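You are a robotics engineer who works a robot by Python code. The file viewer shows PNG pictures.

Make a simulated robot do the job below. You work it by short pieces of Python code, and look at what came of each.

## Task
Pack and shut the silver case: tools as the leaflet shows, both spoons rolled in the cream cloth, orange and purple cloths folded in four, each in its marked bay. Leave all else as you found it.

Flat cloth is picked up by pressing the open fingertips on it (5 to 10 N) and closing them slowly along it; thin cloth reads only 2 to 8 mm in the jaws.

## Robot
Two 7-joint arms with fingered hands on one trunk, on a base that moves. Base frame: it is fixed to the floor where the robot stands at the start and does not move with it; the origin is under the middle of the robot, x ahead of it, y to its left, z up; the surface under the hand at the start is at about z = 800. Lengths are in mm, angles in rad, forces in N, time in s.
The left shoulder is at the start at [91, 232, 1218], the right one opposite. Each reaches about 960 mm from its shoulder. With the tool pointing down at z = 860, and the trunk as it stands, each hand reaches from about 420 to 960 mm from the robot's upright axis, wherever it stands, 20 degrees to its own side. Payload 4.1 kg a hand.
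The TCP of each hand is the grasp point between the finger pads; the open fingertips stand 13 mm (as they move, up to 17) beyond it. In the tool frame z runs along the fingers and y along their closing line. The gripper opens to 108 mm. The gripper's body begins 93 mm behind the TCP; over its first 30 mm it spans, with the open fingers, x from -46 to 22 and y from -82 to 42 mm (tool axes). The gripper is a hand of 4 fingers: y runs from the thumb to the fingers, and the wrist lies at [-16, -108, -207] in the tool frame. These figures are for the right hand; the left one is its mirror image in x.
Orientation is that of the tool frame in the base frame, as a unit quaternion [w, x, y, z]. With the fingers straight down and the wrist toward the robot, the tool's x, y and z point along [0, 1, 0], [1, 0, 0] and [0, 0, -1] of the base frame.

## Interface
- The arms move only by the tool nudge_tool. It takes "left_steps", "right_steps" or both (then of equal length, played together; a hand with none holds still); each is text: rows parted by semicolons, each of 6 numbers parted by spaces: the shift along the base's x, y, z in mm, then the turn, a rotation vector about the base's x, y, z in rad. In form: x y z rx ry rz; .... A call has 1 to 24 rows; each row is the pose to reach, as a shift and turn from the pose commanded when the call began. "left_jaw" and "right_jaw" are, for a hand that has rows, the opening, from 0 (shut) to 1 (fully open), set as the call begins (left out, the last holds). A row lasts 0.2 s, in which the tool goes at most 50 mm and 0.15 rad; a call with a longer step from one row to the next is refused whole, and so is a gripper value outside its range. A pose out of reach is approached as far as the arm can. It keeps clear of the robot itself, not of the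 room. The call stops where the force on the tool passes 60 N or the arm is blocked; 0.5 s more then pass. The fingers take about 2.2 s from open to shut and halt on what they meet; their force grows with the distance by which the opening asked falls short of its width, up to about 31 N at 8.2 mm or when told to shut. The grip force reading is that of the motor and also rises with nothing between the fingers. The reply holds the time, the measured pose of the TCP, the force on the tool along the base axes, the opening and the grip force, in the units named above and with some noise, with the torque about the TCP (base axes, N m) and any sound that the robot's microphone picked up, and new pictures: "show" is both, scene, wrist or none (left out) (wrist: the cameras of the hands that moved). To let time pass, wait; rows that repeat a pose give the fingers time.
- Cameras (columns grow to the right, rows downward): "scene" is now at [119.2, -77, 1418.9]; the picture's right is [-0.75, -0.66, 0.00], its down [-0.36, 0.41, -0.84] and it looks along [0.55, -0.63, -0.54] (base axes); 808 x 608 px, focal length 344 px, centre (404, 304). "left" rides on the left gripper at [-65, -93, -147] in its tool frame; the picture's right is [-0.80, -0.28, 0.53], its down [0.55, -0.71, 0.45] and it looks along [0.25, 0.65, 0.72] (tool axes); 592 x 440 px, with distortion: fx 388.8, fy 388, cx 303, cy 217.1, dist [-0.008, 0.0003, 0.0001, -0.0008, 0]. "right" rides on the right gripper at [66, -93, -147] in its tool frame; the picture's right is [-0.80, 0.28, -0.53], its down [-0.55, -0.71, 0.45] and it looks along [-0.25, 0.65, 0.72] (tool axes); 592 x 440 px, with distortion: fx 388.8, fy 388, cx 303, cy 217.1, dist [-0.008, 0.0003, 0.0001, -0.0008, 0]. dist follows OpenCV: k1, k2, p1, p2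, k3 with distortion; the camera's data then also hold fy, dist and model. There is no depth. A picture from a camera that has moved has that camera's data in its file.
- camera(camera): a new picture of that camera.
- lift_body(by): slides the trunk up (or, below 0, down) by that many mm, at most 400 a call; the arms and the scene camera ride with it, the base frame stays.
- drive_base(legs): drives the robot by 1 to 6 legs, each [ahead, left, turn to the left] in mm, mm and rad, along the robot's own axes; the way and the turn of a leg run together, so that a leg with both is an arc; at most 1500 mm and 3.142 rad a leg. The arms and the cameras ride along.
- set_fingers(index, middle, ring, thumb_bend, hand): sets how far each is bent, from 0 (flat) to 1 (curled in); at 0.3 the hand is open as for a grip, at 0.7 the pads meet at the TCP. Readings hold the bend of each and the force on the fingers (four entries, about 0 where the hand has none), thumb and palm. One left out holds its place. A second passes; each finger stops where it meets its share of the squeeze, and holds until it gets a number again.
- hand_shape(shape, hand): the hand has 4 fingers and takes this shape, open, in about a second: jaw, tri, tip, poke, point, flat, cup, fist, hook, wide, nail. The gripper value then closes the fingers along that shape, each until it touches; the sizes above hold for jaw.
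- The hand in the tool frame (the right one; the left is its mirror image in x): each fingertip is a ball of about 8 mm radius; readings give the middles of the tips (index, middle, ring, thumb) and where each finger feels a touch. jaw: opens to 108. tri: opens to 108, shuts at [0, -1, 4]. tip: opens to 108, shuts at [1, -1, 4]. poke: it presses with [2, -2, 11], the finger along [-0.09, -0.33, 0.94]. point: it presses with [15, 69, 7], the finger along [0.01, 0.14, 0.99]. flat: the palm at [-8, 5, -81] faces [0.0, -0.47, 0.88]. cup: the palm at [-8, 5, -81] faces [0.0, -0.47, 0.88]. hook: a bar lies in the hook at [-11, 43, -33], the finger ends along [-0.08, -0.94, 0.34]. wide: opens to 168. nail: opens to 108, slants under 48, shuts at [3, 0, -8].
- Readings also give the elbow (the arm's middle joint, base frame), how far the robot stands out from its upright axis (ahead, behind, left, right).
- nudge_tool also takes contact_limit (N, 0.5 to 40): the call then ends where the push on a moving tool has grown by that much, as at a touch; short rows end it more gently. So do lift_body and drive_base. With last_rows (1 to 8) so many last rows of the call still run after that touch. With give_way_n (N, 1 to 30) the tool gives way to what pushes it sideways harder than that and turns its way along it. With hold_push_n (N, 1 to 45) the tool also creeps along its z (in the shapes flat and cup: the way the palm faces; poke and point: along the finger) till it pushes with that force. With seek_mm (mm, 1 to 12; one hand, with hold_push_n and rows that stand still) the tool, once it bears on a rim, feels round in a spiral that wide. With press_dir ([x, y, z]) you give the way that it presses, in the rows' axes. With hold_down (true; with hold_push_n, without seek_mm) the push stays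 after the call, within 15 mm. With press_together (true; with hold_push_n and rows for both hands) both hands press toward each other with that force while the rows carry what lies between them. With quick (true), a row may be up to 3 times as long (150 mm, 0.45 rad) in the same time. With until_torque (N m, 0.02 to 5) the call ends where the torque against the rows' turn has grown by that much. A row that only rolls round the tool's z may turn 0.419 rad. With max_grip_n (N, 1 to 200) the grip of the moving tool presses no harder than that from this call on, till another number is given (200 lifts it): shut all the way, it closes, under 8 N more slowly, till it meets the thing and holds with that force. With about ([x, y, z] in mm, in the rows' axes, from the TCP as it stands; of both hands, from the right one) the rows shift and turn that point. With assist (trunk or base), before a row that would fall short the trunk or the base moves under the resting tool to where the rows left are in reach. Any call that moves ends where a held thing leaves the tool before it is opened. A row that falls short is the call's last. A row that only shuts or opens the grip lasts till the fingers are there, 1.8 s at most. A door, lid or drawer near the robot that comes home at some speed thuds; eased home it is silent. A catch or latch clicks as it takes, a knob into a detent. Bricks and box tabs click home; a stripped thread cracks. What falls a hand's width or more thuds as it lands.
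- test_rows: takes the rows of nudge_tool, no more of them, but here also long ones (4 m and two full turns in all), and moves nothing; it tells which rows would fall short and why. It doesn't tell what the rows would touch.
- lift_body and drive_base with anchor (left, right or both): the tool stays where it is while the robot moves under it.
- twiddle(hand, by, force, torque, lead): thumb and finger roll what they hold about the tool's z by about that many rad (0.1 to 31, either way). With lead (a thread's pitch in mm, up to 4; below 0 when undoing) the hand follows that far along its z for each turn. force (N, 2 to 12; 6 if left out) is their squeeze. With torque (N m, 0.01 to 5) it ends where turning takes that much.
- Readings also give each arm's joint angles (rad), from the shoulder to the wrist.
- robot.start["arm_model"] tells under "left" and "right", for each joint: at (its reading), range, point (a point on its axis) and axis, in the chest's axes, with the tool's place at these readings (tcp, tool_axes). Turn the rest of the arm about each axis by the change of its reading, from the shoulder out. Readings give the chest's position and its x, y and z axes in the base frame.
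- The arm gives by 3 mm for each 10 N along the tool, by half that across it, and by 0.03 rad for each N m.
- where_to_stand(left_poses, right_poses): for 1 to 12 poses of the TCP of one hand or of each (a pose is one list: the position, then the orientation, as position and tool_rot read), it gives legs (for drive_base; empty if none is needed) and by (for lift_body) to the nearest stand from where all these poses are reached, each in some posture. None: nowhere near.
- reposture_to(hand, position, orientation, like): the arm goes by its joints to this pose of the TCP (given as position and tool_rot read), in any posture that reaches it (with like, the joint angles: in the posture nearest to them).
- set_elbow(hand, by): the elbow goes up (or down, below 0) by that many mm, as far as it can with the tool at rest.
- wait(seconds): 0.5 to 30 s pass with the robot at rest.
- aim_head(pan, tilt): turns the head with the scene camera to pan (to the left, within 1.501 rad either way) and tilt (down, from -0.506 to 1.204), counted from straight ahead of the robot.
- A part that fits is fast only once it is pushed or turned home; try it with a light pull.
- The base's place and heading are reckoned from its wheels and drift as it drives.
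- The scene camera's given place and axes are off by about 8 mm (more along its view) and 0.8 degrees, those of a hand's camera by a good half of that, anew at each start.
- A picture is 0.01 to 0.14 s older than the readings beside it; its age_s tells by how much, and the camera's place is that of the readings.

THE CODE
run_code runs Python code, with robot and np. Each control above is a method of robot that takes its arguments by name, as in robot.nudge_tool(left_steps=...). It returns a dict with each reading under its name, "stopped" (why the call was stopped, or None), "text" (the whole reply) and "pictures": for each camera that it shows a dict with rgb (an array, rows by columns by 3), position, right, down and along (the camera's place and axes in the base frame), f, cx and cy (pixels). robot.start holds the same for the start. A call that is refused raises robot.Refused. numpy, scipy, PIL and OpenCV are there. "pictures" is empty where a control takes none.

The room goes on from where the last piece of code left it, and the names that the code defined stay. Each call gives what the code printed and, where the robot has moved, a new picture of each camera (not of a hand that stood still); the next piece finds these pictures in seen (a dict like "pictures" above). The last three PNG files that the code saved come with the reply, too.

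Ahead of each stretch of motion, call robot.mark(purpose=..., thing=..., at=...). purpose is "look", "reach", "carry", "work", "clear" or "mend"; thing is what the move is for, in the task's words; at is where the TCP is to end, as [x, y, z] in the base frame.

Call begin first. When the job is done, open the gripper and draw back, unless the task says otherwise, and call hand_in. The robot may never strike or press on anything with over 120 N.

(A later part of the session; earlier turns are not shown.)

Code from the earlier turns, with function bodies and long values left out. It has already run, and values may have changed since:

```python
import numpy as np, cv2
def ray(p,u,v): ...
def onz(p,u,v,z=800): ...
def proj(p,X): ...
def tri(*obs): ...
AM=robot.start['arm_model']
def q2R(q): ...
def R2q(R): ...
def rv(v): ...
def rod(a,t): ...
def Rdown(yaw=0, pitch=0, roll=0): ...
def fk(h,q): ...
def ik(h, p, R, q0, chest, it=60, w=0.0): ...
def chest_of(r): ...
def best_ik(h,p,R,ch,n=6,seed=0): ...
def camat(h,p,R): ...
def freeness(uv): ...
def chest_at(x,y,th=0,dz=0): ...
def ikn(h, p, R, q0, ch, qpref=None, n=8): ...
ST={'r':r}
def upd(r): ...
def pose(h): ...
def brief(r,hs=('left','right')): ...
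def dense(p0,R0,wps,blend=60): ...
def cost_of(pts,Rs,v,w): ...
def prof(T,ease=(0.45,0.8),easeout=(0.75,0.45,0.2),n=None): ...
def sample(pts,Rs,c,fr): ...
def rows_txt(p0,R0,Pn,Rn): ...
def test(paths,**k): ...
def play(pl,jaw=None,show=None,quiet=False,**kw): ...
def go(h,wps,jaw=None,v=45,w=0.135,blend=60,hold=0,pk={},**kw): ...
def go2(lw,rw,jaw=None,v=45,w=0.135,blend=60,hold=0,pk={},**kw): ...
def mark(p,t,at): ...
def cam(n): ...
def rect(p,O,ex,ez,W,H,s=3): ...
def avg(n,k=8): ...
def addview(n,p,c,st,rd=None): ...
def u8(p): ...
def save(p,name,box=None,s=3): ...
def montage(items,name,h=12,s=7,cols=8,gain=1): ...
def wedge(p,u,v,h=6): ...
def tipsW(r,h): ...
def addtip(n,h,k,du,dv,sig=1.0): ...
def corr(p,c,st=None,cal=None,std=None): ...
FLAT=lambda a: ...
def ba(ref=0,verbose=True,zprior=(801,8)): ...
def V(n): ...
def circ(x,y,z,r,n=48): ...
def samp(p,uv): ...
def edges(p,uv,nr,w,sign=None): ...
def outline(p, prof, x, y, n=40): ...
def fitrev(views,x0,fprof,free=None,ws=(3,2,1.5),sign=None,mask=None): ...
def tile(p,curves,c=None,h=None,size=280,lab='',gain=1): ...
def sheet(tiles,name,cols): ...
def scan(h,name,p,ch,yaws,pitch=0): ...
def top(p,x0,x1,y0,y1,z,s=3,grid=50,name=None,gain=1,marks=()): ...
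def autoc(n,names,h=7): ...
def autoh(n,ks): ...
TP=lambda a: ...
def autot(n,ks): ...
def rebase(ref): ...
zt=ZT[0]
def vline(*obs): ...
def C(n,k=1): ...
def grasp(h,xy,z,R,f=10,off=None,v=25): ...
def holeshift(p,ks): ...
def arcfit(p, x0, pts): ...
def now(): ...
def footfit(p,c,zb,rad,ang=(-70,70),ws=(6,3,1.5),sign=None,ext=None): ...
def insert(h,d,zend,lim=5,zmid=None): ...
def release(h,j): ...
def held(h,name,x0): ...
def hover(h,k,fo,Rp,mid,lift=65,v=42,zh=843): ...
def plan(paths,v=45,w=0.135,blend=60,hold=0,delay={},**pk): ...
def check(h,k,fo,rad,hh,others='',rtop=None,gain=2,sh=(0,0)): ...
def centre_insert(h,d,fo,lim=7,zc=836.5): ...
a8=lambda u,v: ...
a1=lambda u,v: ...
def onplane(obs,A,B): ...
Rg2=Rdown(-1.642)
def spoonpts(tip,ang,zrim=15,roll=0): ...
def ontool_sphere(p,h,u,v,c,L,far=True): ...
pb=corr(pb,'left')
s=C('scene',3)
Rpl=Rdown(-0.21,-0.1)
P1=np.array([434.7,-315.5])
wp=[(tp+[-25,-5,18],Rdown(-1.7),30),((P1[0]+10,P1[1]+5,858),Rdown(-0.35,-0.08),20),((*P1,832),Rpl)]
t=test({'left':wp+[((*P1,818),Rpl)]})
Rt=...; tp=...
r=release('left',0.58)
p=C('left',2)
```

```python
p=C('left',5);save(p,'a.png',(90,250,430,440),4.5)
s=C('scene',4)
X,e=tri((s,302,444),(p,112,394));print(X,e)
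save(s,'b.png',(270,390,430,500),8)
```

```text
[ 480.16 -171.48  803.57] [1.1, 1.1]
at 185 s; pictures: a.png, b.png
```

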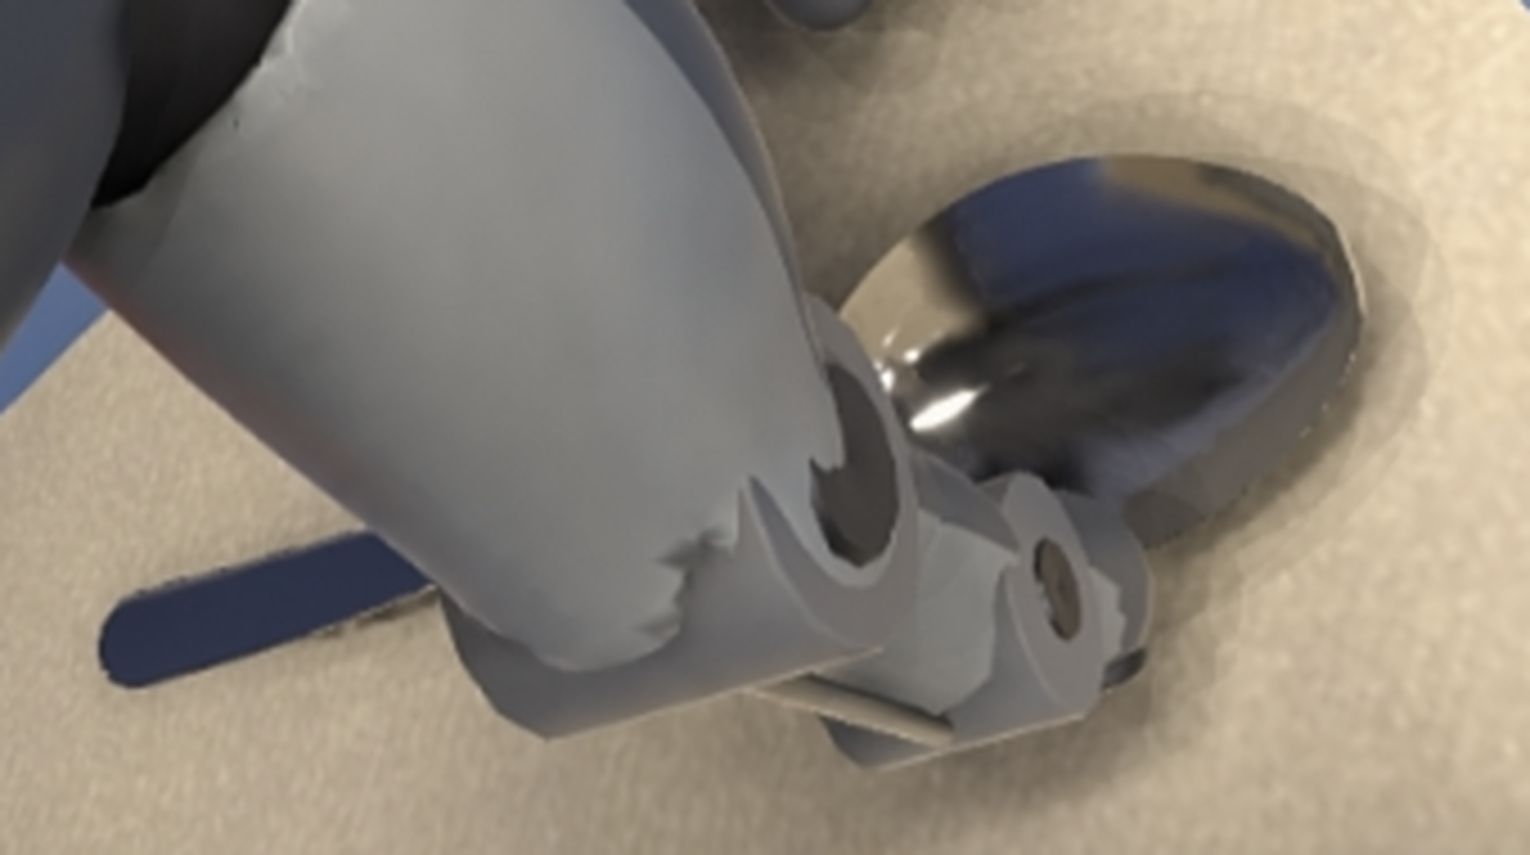

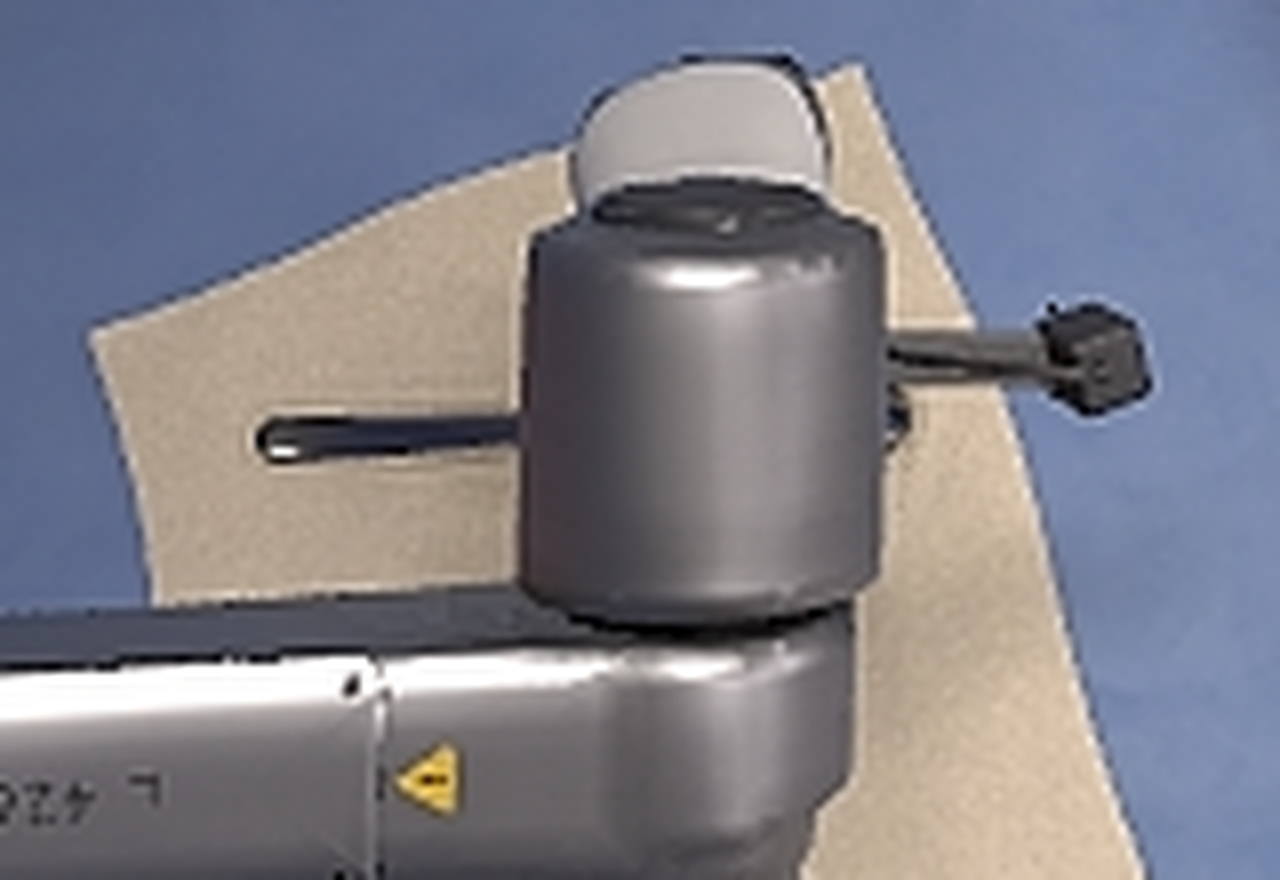

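```python
tp,Rt=pose('left');Ra_=Rdown(-0.3);Rb_=Rdown(-0.12)
mark("mend","first spoon",(394,-203,817))
wp=[(tp+[0,8,22],Rt,15),((445,-203,843),Ra_,18),((445,-200,817.3),Ra_)]
wp2=[((420,-200,817.3),Rdown(-0.2),10),((396,-201,817.3),Rb_)]
t=test({'left':wp+wp2})
if 'every row' in t['text']:
    r=go('left',wp,v=32,quiet=True);print(pose('left')[0],r['left_wrist_force'])
    if not r['stopped']: r=go('left',wp2,v=10)
    p=C('left',2);top(p,330,560,-400,-100,zt+4,3.5,grid=20,name='a.png',gain=1.2)
```

```text
7 rows; every row is in reach
[ 445.5 -198.7  817.1] [0.2, 0.0, 0.3]
t 188.2 stopped None {}
  left [397.5, -200.4, 817.7] [0.001, 0.75, 0.661, 0.0] F [-0.2, 0.0, 0.4] gap 62.8 grip 0.0 ff [0.6, 0.0, 0.0, 0.1, 0.1, 0.0] 
     q [0.192, 0.688, -1.461, 2.0, -0.37, -1.52, 1.904] elb [348.9, 154.3, 1096.9]
  >> left joints allow a turn about the tool's z of: [6.283, -1.396]
at 188 s; pictures: scene, left, a.png
```

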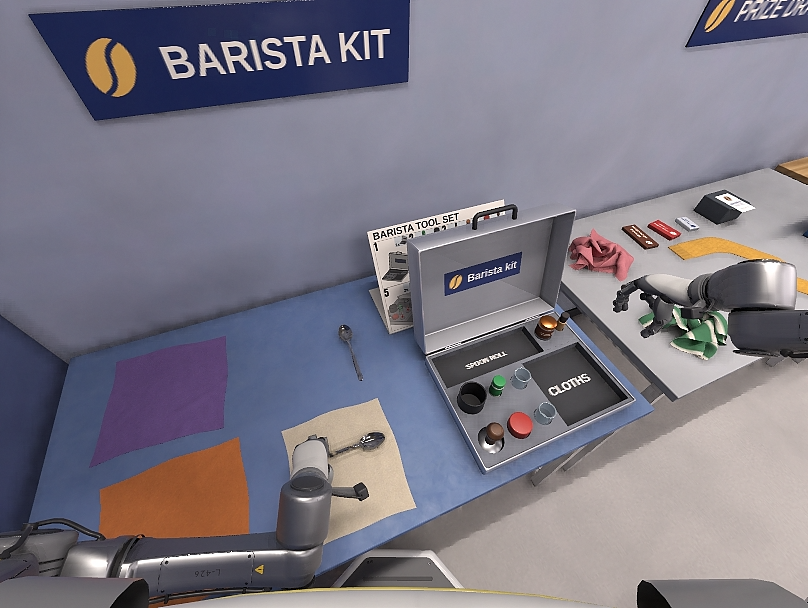

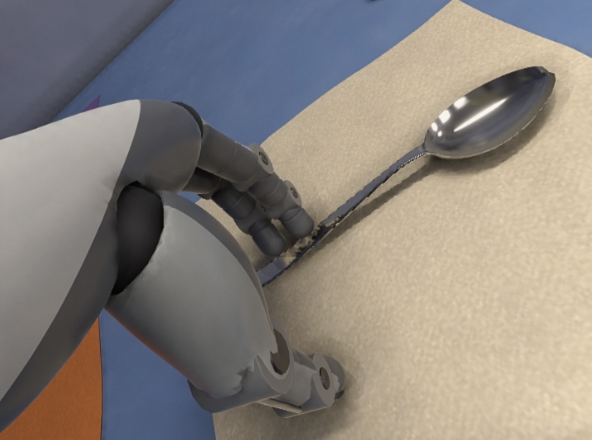

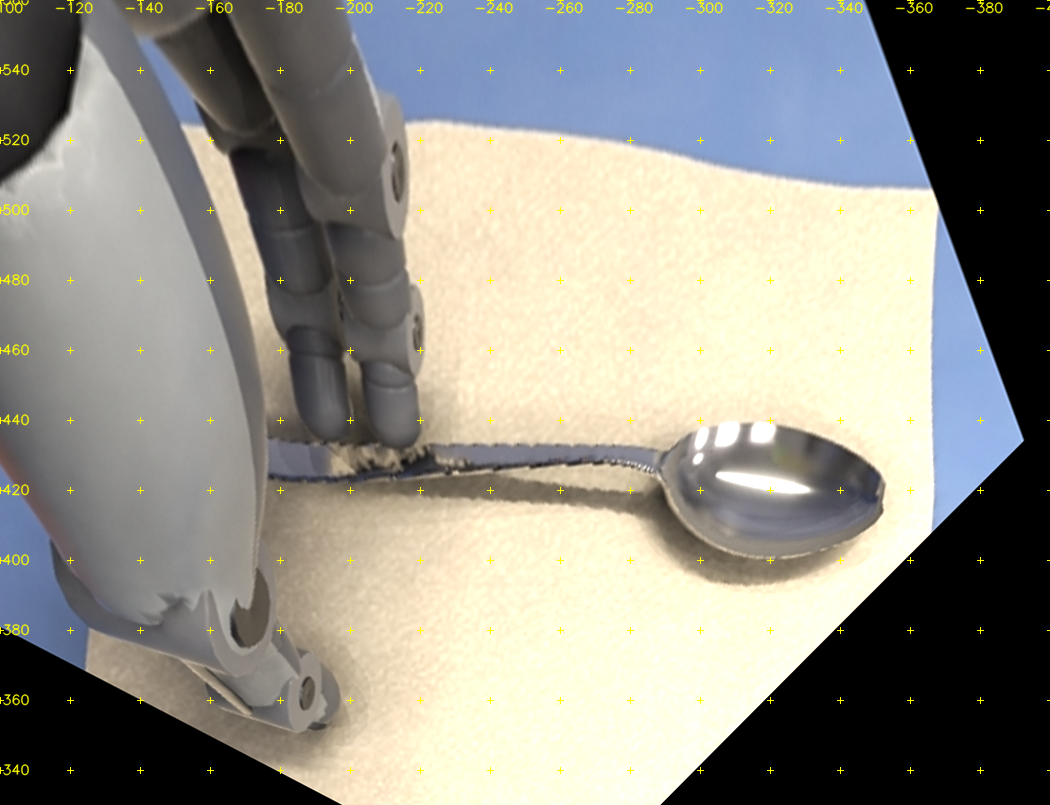

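```python
tp,Rt=pose('left');G2=np.array([728.7,-366.8]);mark("reach","second spoon",(*G2,816))
wp=[(tp+[6,0,45],Rt,25),((600,-290,900),Rdown(-1.0),100),((G2[0]-3,G2[1]+3,890),Rg2,25),((*G2,858),Rg2)]
t=test({'left':wp+[((*G2,815),Rg2)]})
if 'every row' in t['text']:
    r=go('left',wp,jaw=0.6)
    p=C('left',3);top(p,560,790,-430,-290,zt+13,4,grid=20,name='a.png',gain=1.3,marks=[G2])
    s=C('scene',3);top(s,230,560,-400,-80,zt+2,3,grid=20,name='b.png')
```

```text
17 rows; every row is in reach
t 191.9 stopped None {}
  left [727.6, -368.0, 856.9] [-0.001, 0.999, -0.034, 0.002] F [-0.8, -0.3, 0.4] gap 64.5 grip 0.0 ff [0.0, 0.0, 0.0, 0.0, 0.0, 0.0] 
     q [1.271, 0.476, -2.44, 0.888, 0.675, 0.508, 0.998] elb [557.4, -97.0, 1302.1]
  >> left joints allow a turn about the tool's z of: [0.175, -2.618]
at 192 s; pictures: scene, left, a.png, b.png
```

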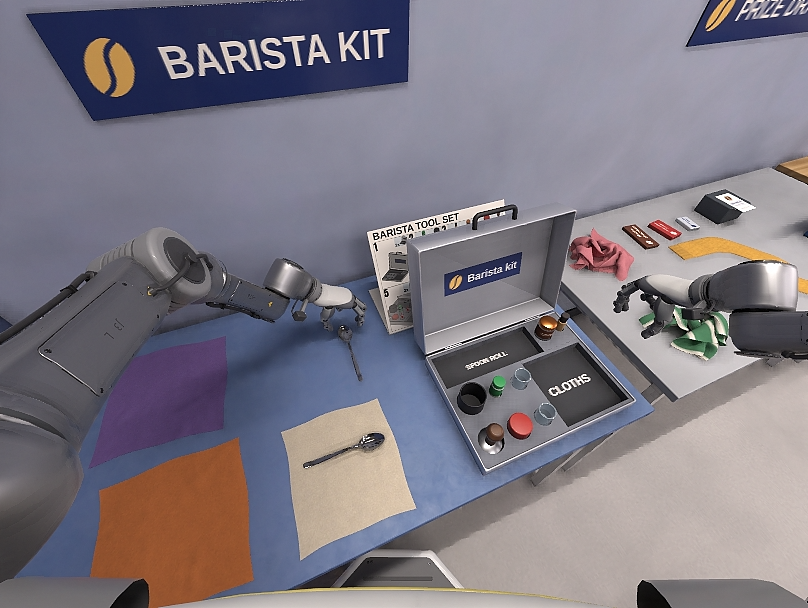

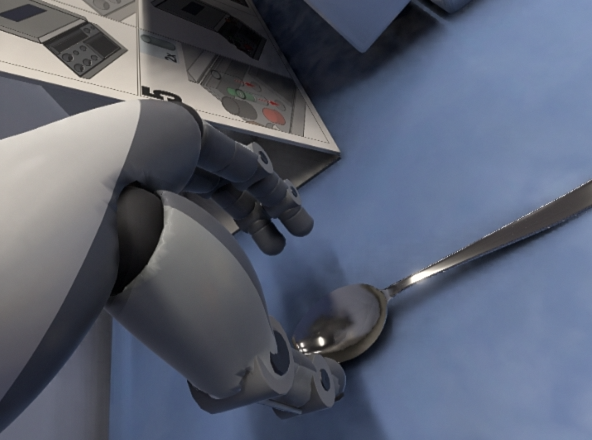

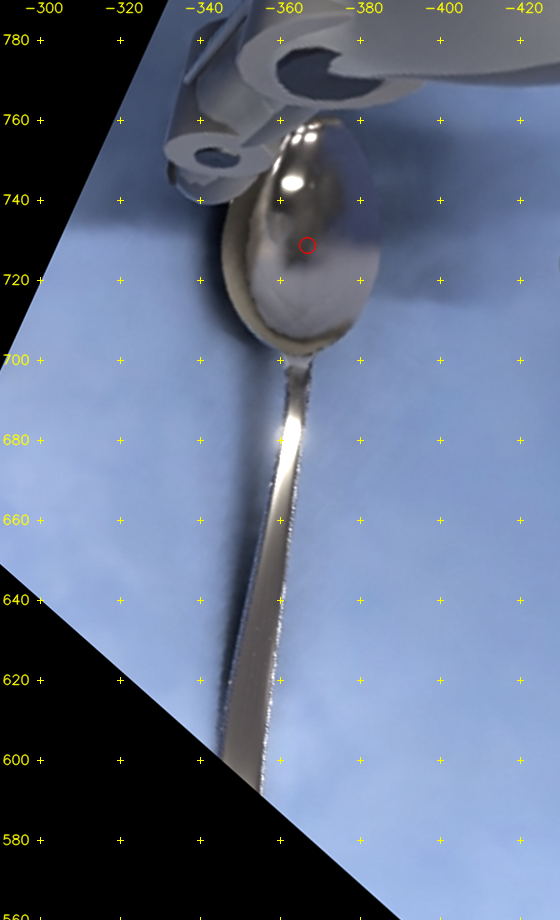

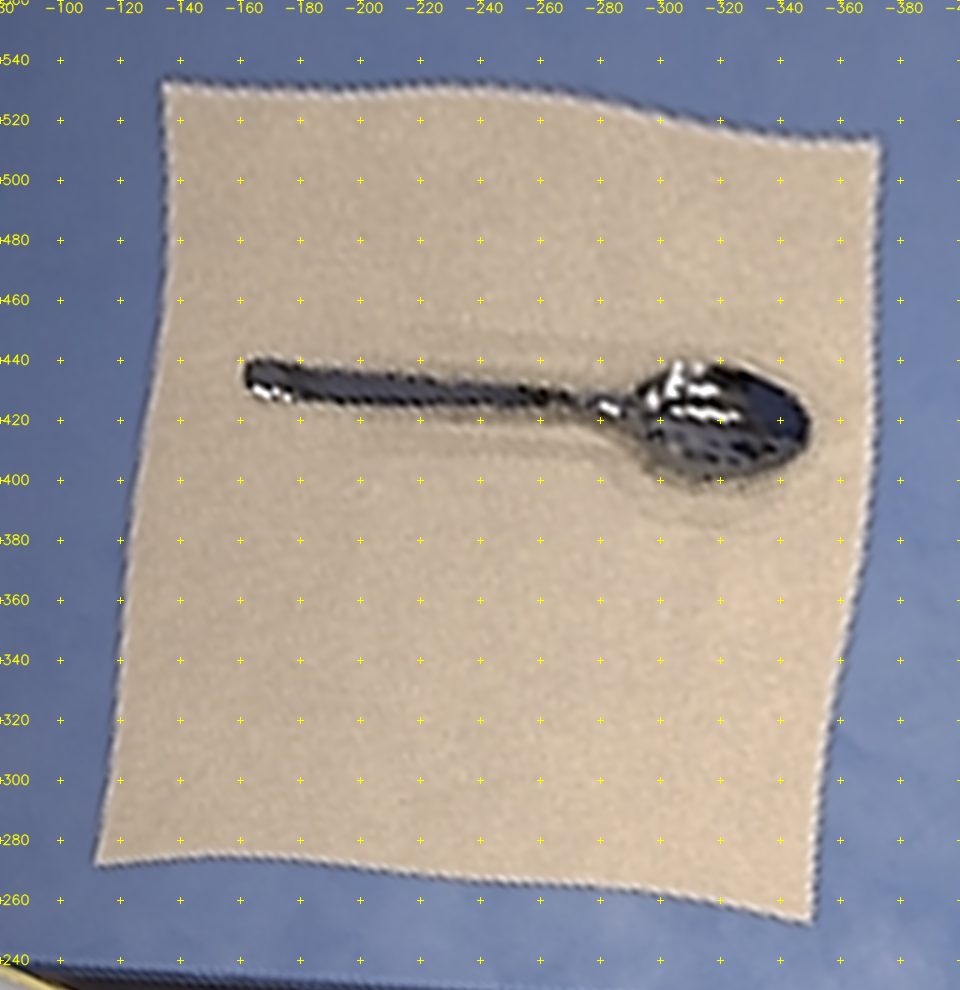

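```python
p=np.array([728,-365.3,816])-Rg2@[0.3,-0.5,0]
r=go('left',[(p,Rg2)],v=20,quiet=True)
if not r['stopped']:
    r=upd(robot.nudge_tool(left_steps='0 0 0 0 0 0',left_jaw=0.0,max_grip_n=20));brief(r,('left',));print(r['left_fingertips'])
    pa=cam('left');save(pa,'a.png',(200,120,592,420),3)
```

```text
t 195.5 stopped None {}
  left [728.0, -365.1, 816.7] [0.0, 0.999, -0.034, 0.002] F [-0.5, -0.8, 0.7] gap 31.9 grip 0.0 ff [0.2, 0.0, 0.0, 0.0, 0.0, 0.1] 
     q [1.122, 0.394, -2.391, 0.611, 0.539, 0.606, 1.107] elb [533.5, -102.0, 1243.5]
  >> left joints allow a turn about the tool's z of: [0.0, -2.443]
[[-9.8, 17.0, 4.4], [9.8, 24.2, 4.3], [26.5, -6.5, -60.0], [1.5, -29.7, 3.7]]
at 196 s; pictures: scene, left, a.png
```

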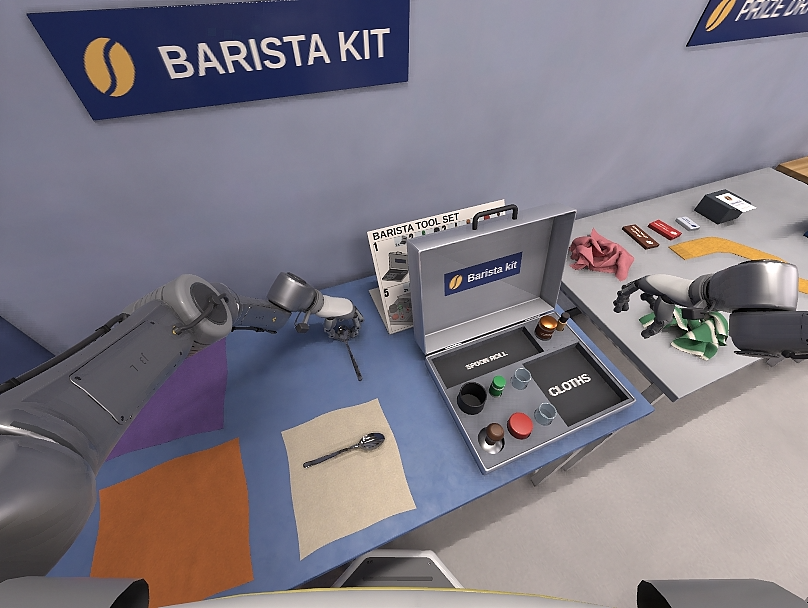

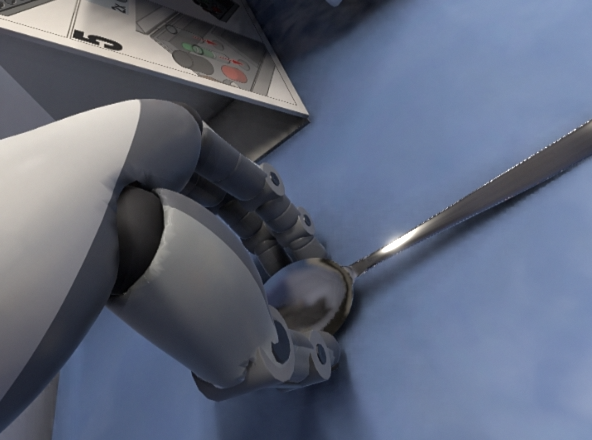

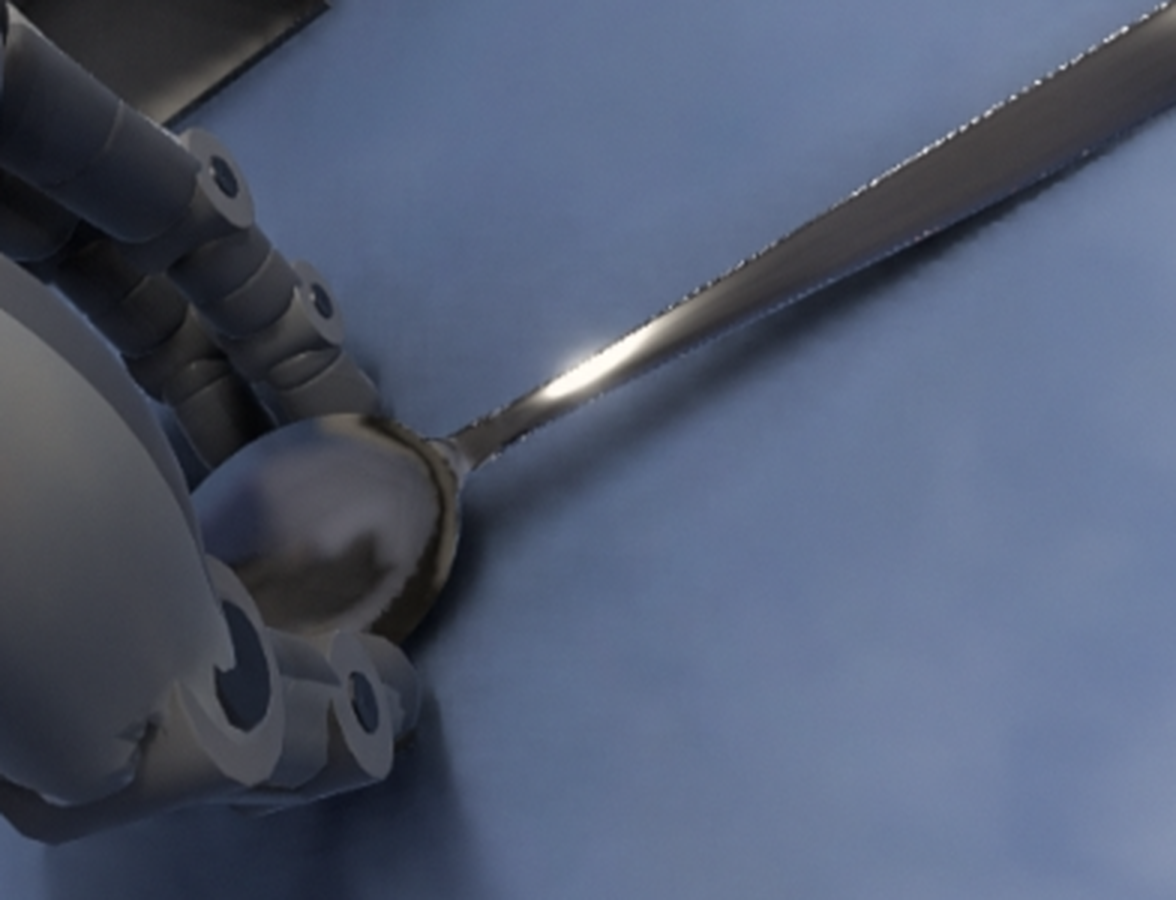

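```python
r=upd(robot.nudge_tool(left_steps='0 0 0 0 0 0; 0 0 0 0 0 0',max_grip_n=8));brief(r,('left',));print(r['left_fingertips'])
pa=cam('left');save(pa,'a.png',(200,120,592,420),3)
```

```text
t 196.4 stopped None {}
  left [728.0, -365.0, 816.4] [0.0, 0.999, -0.034, 0.002] F [0.2, 0.6, 0.4] gap 20.1 grip 11.2 ff [2.2, 0.0, 0.0, 0.1, 2.2, 0.0] 
     q [1.122, 0.394, -2.391, 0.611, 0.539, 0.606, 1.107] elb [533.5, -102.0, 1243.5]
  >> left joints allow a turn about the tool's z of: [0.0, -2.443]
[[-7.9, 1.8, 2.1], [10.3, 16.3, 1.7], [27.0, -7.2, -62.1], [-0.1, -14.5, 1.3]]
at 196 s; pictures: scene, left, a.png
```

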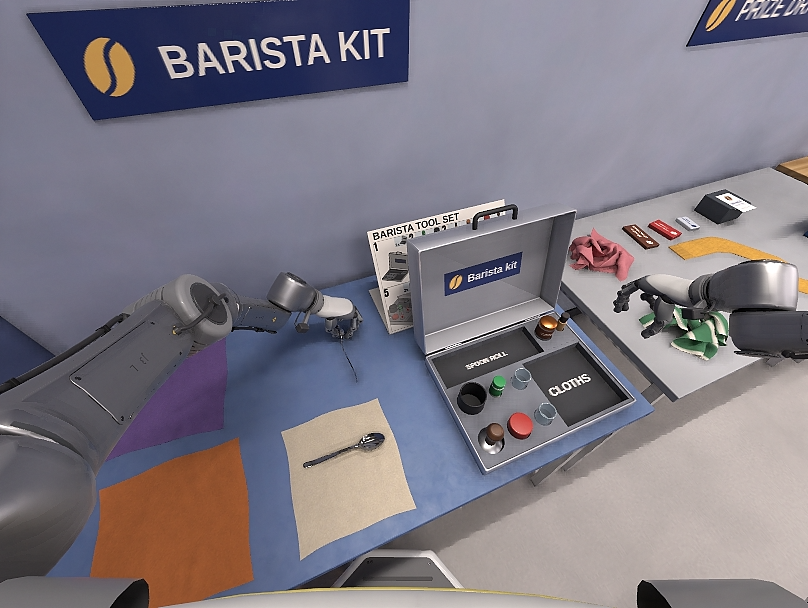

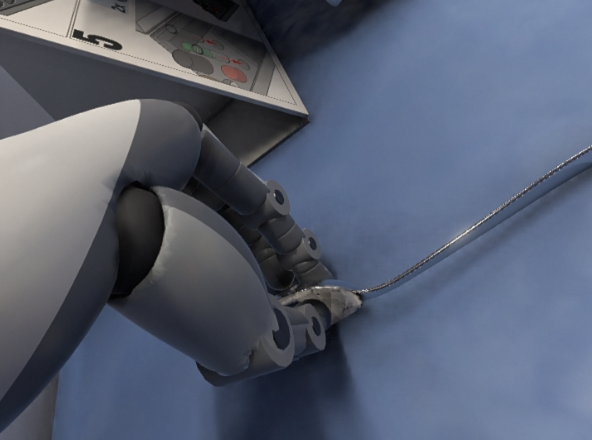

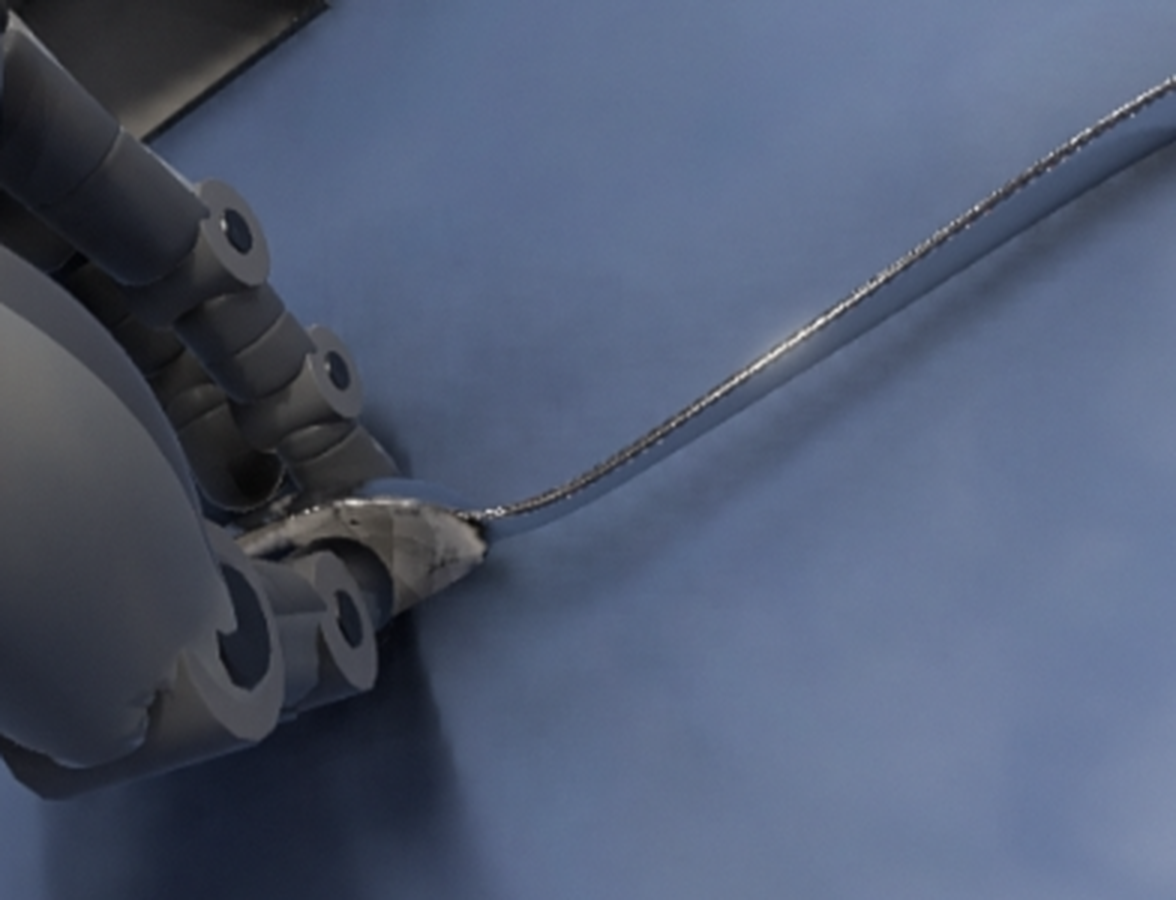

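```python
r=upd(robot.nudge_tool(left_steps='0 0 0 0 0 0; 0 0 0 0 0 0',max_grip_n=25));brief(r,('left',));print(r['left_fingertips'])
tp,Rt=pose('left');mark("carry","second spoon",(465,-175,821))
r=go('left',[(tp+[-8,4,28],Rt)],v=10);print(r['left_fingertips'])
pb=C('left',2);s=C('scene',3);save(s,'a.png',(310,300,400,400),9)
```

```text
t 197.3 stopped None {}
  left [727.9, -365.1, 816.9] [0.0, 0.999, -0.034, 0.002] F [-0.6, 0.2, 0.9] gap 4.8 grip 24.8 ff [14.7, 4.9, 0.0, 0.0, 20.0, 0.1] 
     q [1.124, 0.394, -2.391, 0.613, 0.539, 0.604, 1.107] elb [531.9, -102.8, 1240.8]
  >> left joints allow a turn about the tool's z of: [0.0, -2.443]
[[-9.4, 0.1, 4.2], [9.7, 5.8, -0.2], [27.8, -4.1, -70.2], [-1.1, -11.1, 0.6]]
t 199.8 stopped None {}
  left [720.6, -362.3, 843.8] [0.0, 0.999, -0.035, -0.002] F [0.1, 0.1, -0.6] gap 3.9 grip 25.3 ff [16.6, 5.1, 0.0, 0.0, 21.2, 0.0] 
     q [1.166, 0.52, -2.22, 0.817, 0.312, 0.504, 1.18] elb [553.4, -72.3, 1275.7]
  >> left joints allow a turn about the tool's z of: [0.175, -2.618]
[[-9.4, 0.1, 4.2], [9.5, 5.8, 0.4], [27.4, -4.2, -70.5], [-1.1, -11.1, 0.6]]
at 200 s; pictures: scene, left, a.png
```

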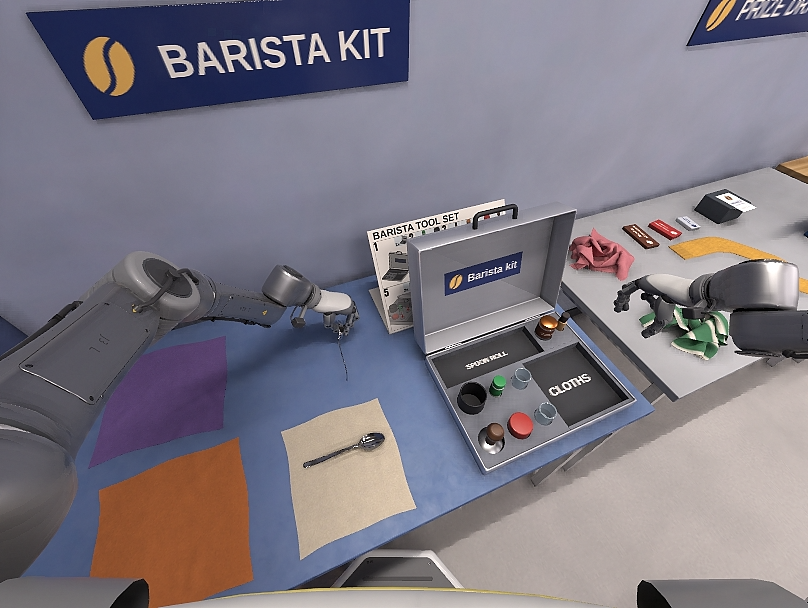

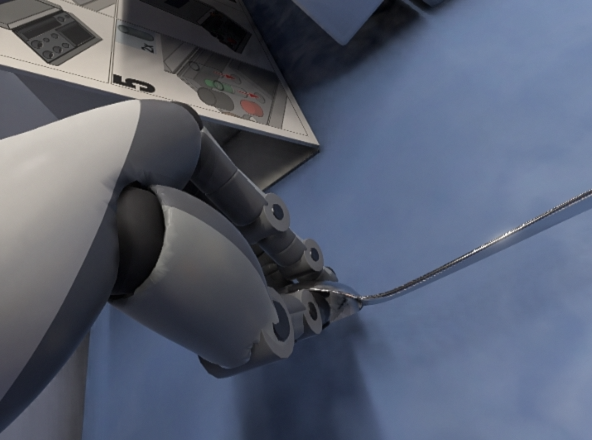

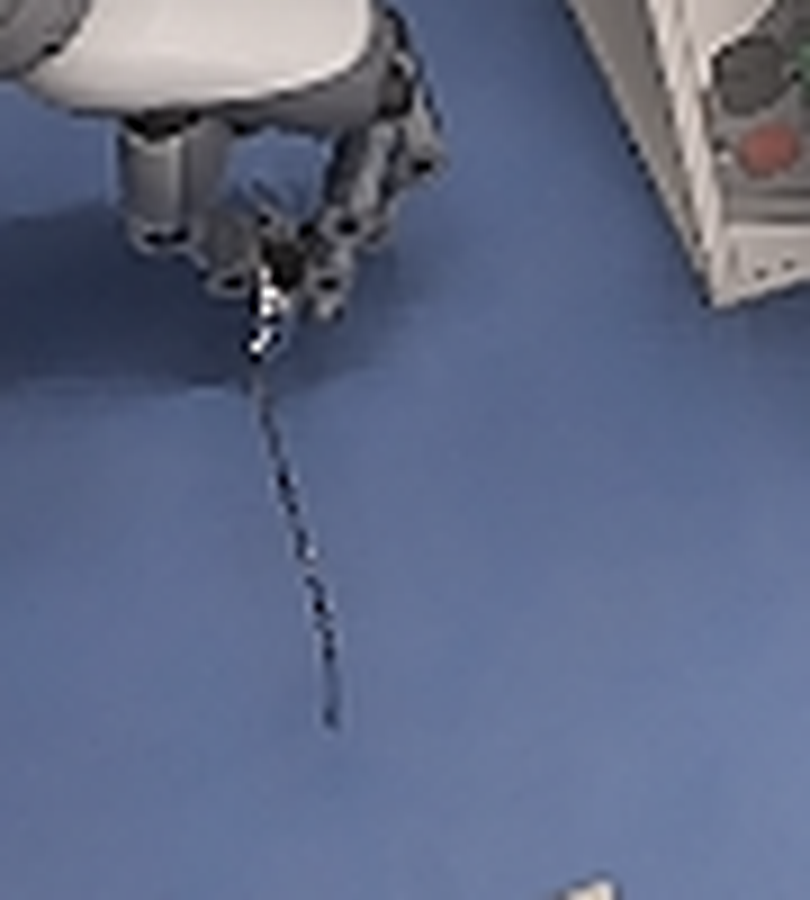

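```python
tp,Rt=pose('left');c=np.array([0,-6,0.])
uv=(310+332/9-0.45,300+727/9-0.45)
for L in(150,154,158): print(L,ontool_sphere(s,'left',*uv,c,L),ontool_sphere(s,'left',*uv,c,L,False))
# vertical plane of the handle from head view, then hand-camera points on it
Xn,e=tri((s,310+256/9-0.45,300+362/9-0.45),(pb,364,302));print('neck',Rt.T@(Xn-tp),e)
best=[]
for uu,vv in[(300,530),(318,610),(330,690)]:
    for hp in[(450,269),(500,243),(550,218),(590,199)]:
        X,e=tri((s,310+uu/9-0.45,300+vv/9-0.45),(pb,*hp));print((uu,vv),hp,Rt.T@(X-tp),e)
```

```text
150 [-85.91 -29.95 120.61] [-146.62  -34.28   14.25]
154 [-81.33 -29.62 128.62] [-151.19  -34.61    6.24]
158 [-77.19 -29.32 135.87] [-155.33  -34.9    -1.01]
neck [-27.32 -22.22  -0.94] [0.8, 0.8]
(300, 530) (450, 269) [-65.83 -19.57  29.57] [6.3, 6.3]
(300, 530) (500, 243) [-84.62 -25.23   7.35] [0.6, 0.6]
(300, 530) (550, 218) [-98.53 -29.9  -10.11] [3.6, 3.6]
(300, 530) (590, 199) [-107.07  -33.03  -21.23] [6.3, 6.3]
(318, 610) (450, 269) [-69.96 -13.95  58.98] [14.7, 14.7]
(318, 610) (500, 243) [-90.95 -20.07  34.54] [7.9, 7.9]
(318, 610) (550, 218) [-106.74  -25.28   14.76] [2.8, 2.8]
(318, 610) (590, 199) [-116.49  -28.83    2.02] [0.5, 0.5]
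(330, 690) (450, 269) [-75.05  -9.94  85.79] [24.0, 24.0]
(330, 690) (500, 243) [-97.75 -16.23  60.09] [16.0, 16.0]
(330, 690) (550, 218) [-115.16  -21.83   38.47] [9.9, 9.9]
(330, 690) (590, 199) [-126.01  -25.71   24.31] [6.1, 6.1]
at 200 s; pictures: none, as the robot has not moved
```

```python
P2=np.array([458,-182.]);Rpl=Rdown(-0.03,0,-0.08);mark("carry","second spoon",(*P2,823))
wp=[(tp+[-40,25,35],Rdown(-1.5),40),((P2[0]+20,P2[1]-10,875),Rdown(-0.2,0,-0.06),25),((*P2,836),Rpl)]
t=test({'left':wp+[((*P2,820),Rpl)]})
if 'every row' in t['text']:
    r=go('left',wp,w=0.12,quiet=True)
    if not r['stopped']:
        r=play({'left':(np.array([[*P2,z] for z in(831,827,824.5,823)]),np.array([Rpl]*4))},contact_limit=2.5)
```

```text
16 rows; every row is in reach
t 205.5 stopped None {}
  left [457.1, -181.5, 823.0] [0.03, 0.716, 0.696, -0.028] F [-0.7, 0.0, 0.0] gap 2.6 grip 25.0 ff [18.9, 4.4, 0.0, 0.1, 22.3, 0.0] 
     q [0.346, 0.831, -1.545, 2.009, -0.262, -1.422, 2.142] elb [408.4, 168.4, 1143.2]
  >> left joints allow a turn about the tool's z of: [6.283, -1.047]
at 206 s; pictures: scene, left
```

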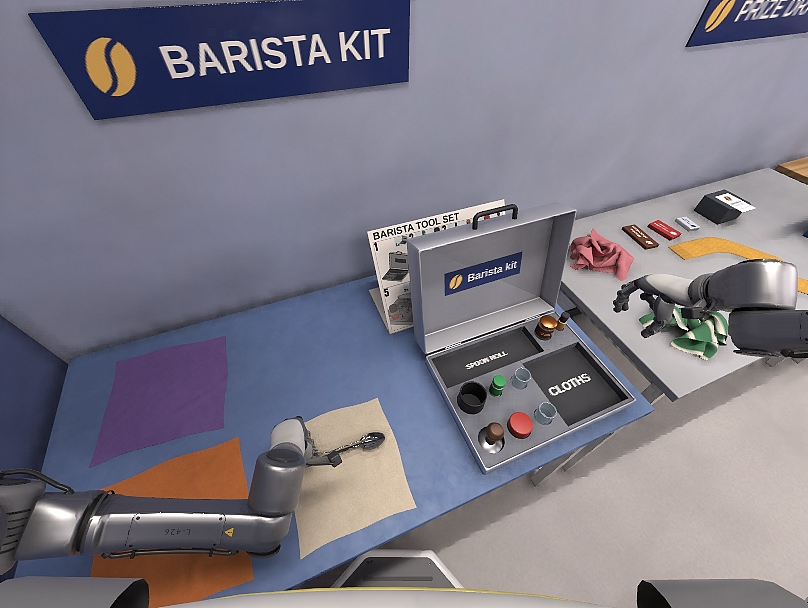

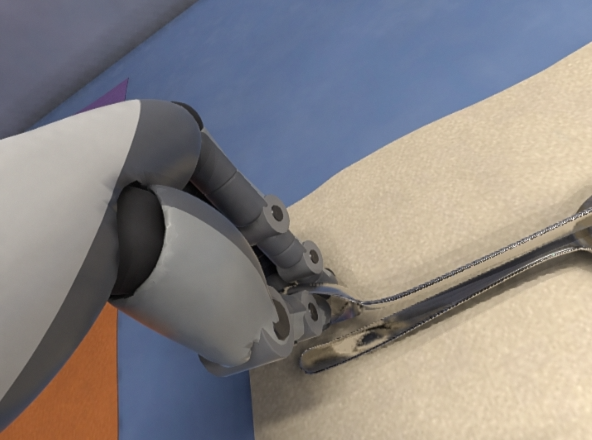

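```python
mark("clear","second spoon",(*P2,823));r=release('left',0.55);brief(r,('left',))
s=C('scene',3);top(s,330,560,-400,-80,zt+10,3.5,grid=20,name='b.png')
```

```text
t 207.5 stopped None {}
  left [457.3, -181.4, 823.1] [0.029, 0.717, 0.696, -0.028] F [0.6, 0.5, 0.1] gap 59.5 grip 0.0 ff [0.0, 0.0, 0.0, 0.0, 0.1, 0.0] 
     q [0.349, 0.833, -1.548, 2.009, -0.26, -1.422, 2.143] elb [409.0, 168.0, 1140.9]
  >> left joints allow a turn about the tool's z of: [6.283, -1.047]
at 208 s; pictures: scene, left, b.png
```

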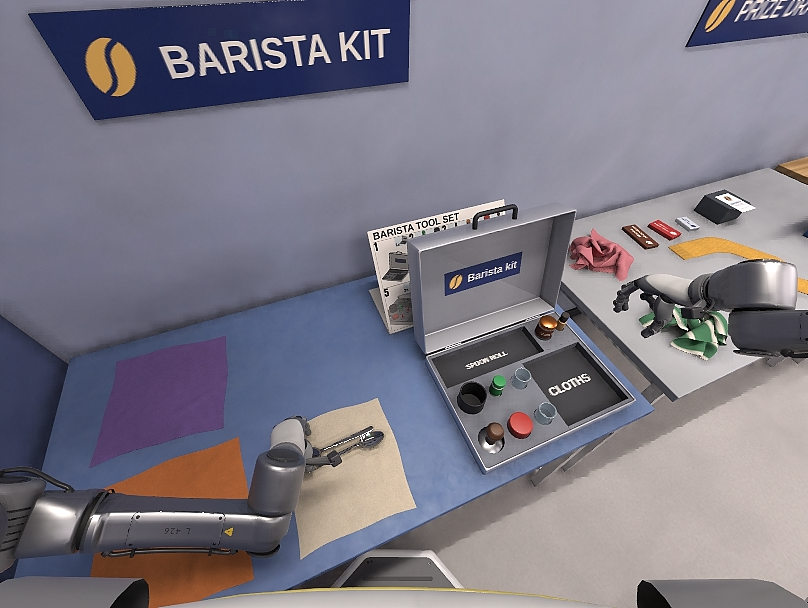

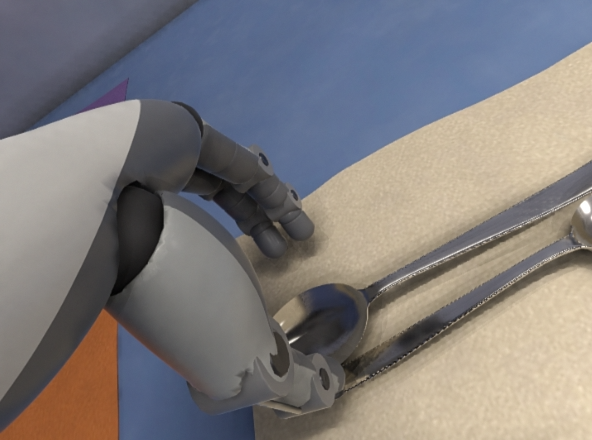

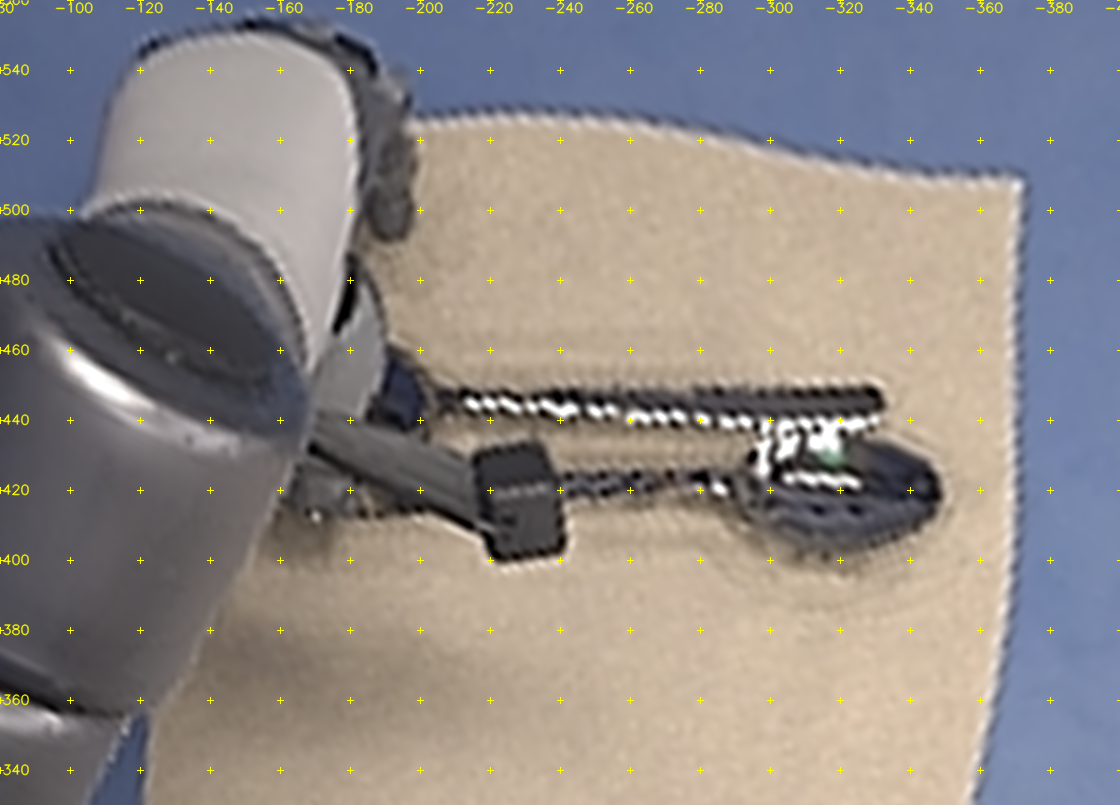

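```python
def leg_to(x,y,th):
    X,Y,T_=ST['r']['robot x, y, heading'];d=rv([0,0,-T_])@np.array([x-X,y-Y,0]);a=th-T_
    l=rv([0,0,-a/2])@d/np.sinc(a/2/np.pi);return [float(l[0]),float(l[1]),float(a)]
def here(p,R,x,y,th,dz=0):
    # pose now that will become (p,R) once the base stands at x,y,th and the trunk has moved by dz
    X,Y,T_=ST['r']['robot x, y, heading'];M=rv([0,0,T_-th]);return M@(np.array(p,float)-[x,y,dz])+[X,Y,0],M@R
print(ST['r']['robot x, y, heading'],leg_to(-130,-430,-0.07))
for st in[(-130,-430,-0.07,130),(-130,-400,-0.07,130),(-170,-400,-0.07,100)]:
    ch=chest_at(*st);print(st)
    for h,ps in(('left',[(525,-150,815),(400,-140,830),(285,-128,815),(400,-140,950),(540,-150,820),(440,-178,815),(490,-615,825),(440,-615,980)]),('right',[(507,-358,815),(380,-350,830),(268,-335,815),(380,-345,950),(520,-358,820),(425,-315,815),(482,-752,825),(430,-752,980)])):
        out=[]
        for p in ps:
            q,e,pts=ikn(h,p,Rdown(-0.08),np.array([0.6,0.8,-1.4,1.7,0.1,-1.2,1.6]),ch,n=3);rg=np.array(AM[h]['range']);m=np.minimum(q-rg[:,0],rg[:,1]-q)
            out.append('--' if e>2 else '%.2f(j%d)'%(m.min(),m.argmin()+1))
        print(h,out)
```

```text
[15.0, -194.8, -0.461] [-78.70525822084396, -266.7013909515119, 0.391]
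(-130, -430, -0.07, 130)
left ['0.85(j4)', '0.49(j4)', '0.35(j4)', '0.21(j4)', '0.88(j4)', '0.61(j4)', '0.43(j2)', '0.34(j6)']
right ['0.48(j2)', '0.44(j6)', '0.30(j6)', '0.19(j6)', '0.47(j2)', '0.42(j2)', '0.80(j4)', '0.32(j4)']
(-130, -400, -0.07, 130)
left ['0.84(j4)', '0.48(j4)', '0.32(j4)', '0.19(j4)', '0.87(j4)', '0.60(j4)', '0.35(j2)', '0.36(j6)']
right ['0.55(j2)', '0.45(j6)', '0.31(j6)', '0.19(j6)', '0.54(j2)', '0.49(j2)', '0.82(j4)', '0.34(j4)']
(-170, -400, -0.07, 100)
left ['0.89(j4)', '0.49(j4)', '0.30(j4)', '0.24(j4)', '0.93(j4)', '0.62(j4)', '0.35(j2)', '0.42(j6)']
right ['0.54(j2)', '0.46(j6)', '0.28(j6)', '0.24(j6)', '0.53(j2)', '0.50(j2)', '0.87(j4)', '0.42(j4)']
at 208 s; pictures: none, as the robot has not moved
```

```python
STAND=(-150,-410,-0.07)
pl_,Rl_=here((500,-140,935),Rdown(-0.08),*STAND,-90);pr_,Rr_=here((482,-368,935),Rdown(-0.08),*STAND,-90);print(pl_,pr_)
tp,Rt=pose('left')
lw=[(tp+[3,0,60],Rt,40),(pl_,Rl_)];rw=[((440,-560,1040),Rdown(-0.35),150),(pr_,Rr_)]
t=test({'left':lw,'right':rw})
if 'every row' in t['text']:
    mark("reach","cream cloth's far corners",(507,-358,815))
    r=go2(lw,rw,jaw=(0.5,0.5))
    if not r['stopped']:
        r=upd(robot.drive_base(legs=[leg_to(*STAND)]));print(r['stopped'],r['robot x, y, heading'])
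        r=upd(robot.lift_body(by=-90));brief(r)
```

```text
[ 718.84 -192.9  1025.  ] [ 615.31 -396.83 1025.  ]
16 rows; every row is in reach
t 211.9 stopped None {}
  left [718.0, -193.9, 1024.1] [0.002, 0.852, 0.523, -0.005] F [-0.4, -0.7, 0.6] gap 54.0 grip 0.1 ff [0.1, 0.0, 0.0, 0.0, 0.0, 0.0] 
     q [0.904, 1.215, -1.408, 1.988, 0.485, -0.895, 1.422] elb [523.5, 177.6, 1342.2]
  right [615.6, -397.2, 1025.7] [0.001, 0.852, 0.523, 0.0] F [0.5, -0.5, 0.6] gap 54.0 grip 0.0 ff [0.0, 0.1, 0.0, 0.0, 0.1, 0.1] 
     q [1.321, 0.384, -1.665, 1.717, 0.611, -1.339, 1.883] elb [315.1, -630.6, 1325.6]
  >> left joints allow a turn about the tool's z of: [0.698, -1.222]
  >> right joints allow a turn about the tool's z of: [1.92, -1.396]
None [-149.8, -403.0, -0.072]
t 216.1 stopped None {}
  left [498.7, -141.4, 937.4] [0.001, 0.736, 0.677, -0.004] F [0.1, 0.0, -0.4] gap 54.0 grip 0.1 ff [0.0, 0.1, 0.0, 0.1, 0.0, 0.0] 
     q [0.902, 1.215, -1.403, 1.99, 0.487, -0.897, 1.419] elb [179.0, 126.9, 1255.6]
  right [481.7, -370.4, 936.1] [0.001, 0.735, 0.678, 0.0] F [-0.2, 0.3, -0.4] gap 54.0 grip 0.0 ff [0.1, 0.0, 0.0, 0.0, 0.0, 0.0] 
     q [1.323, 0.384, -1.663, 1.716, 0.613, -1.337, 1.881] elb [292.2, -697.0, 1235.3]
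at 216 s; pictures: scene, right, left
```

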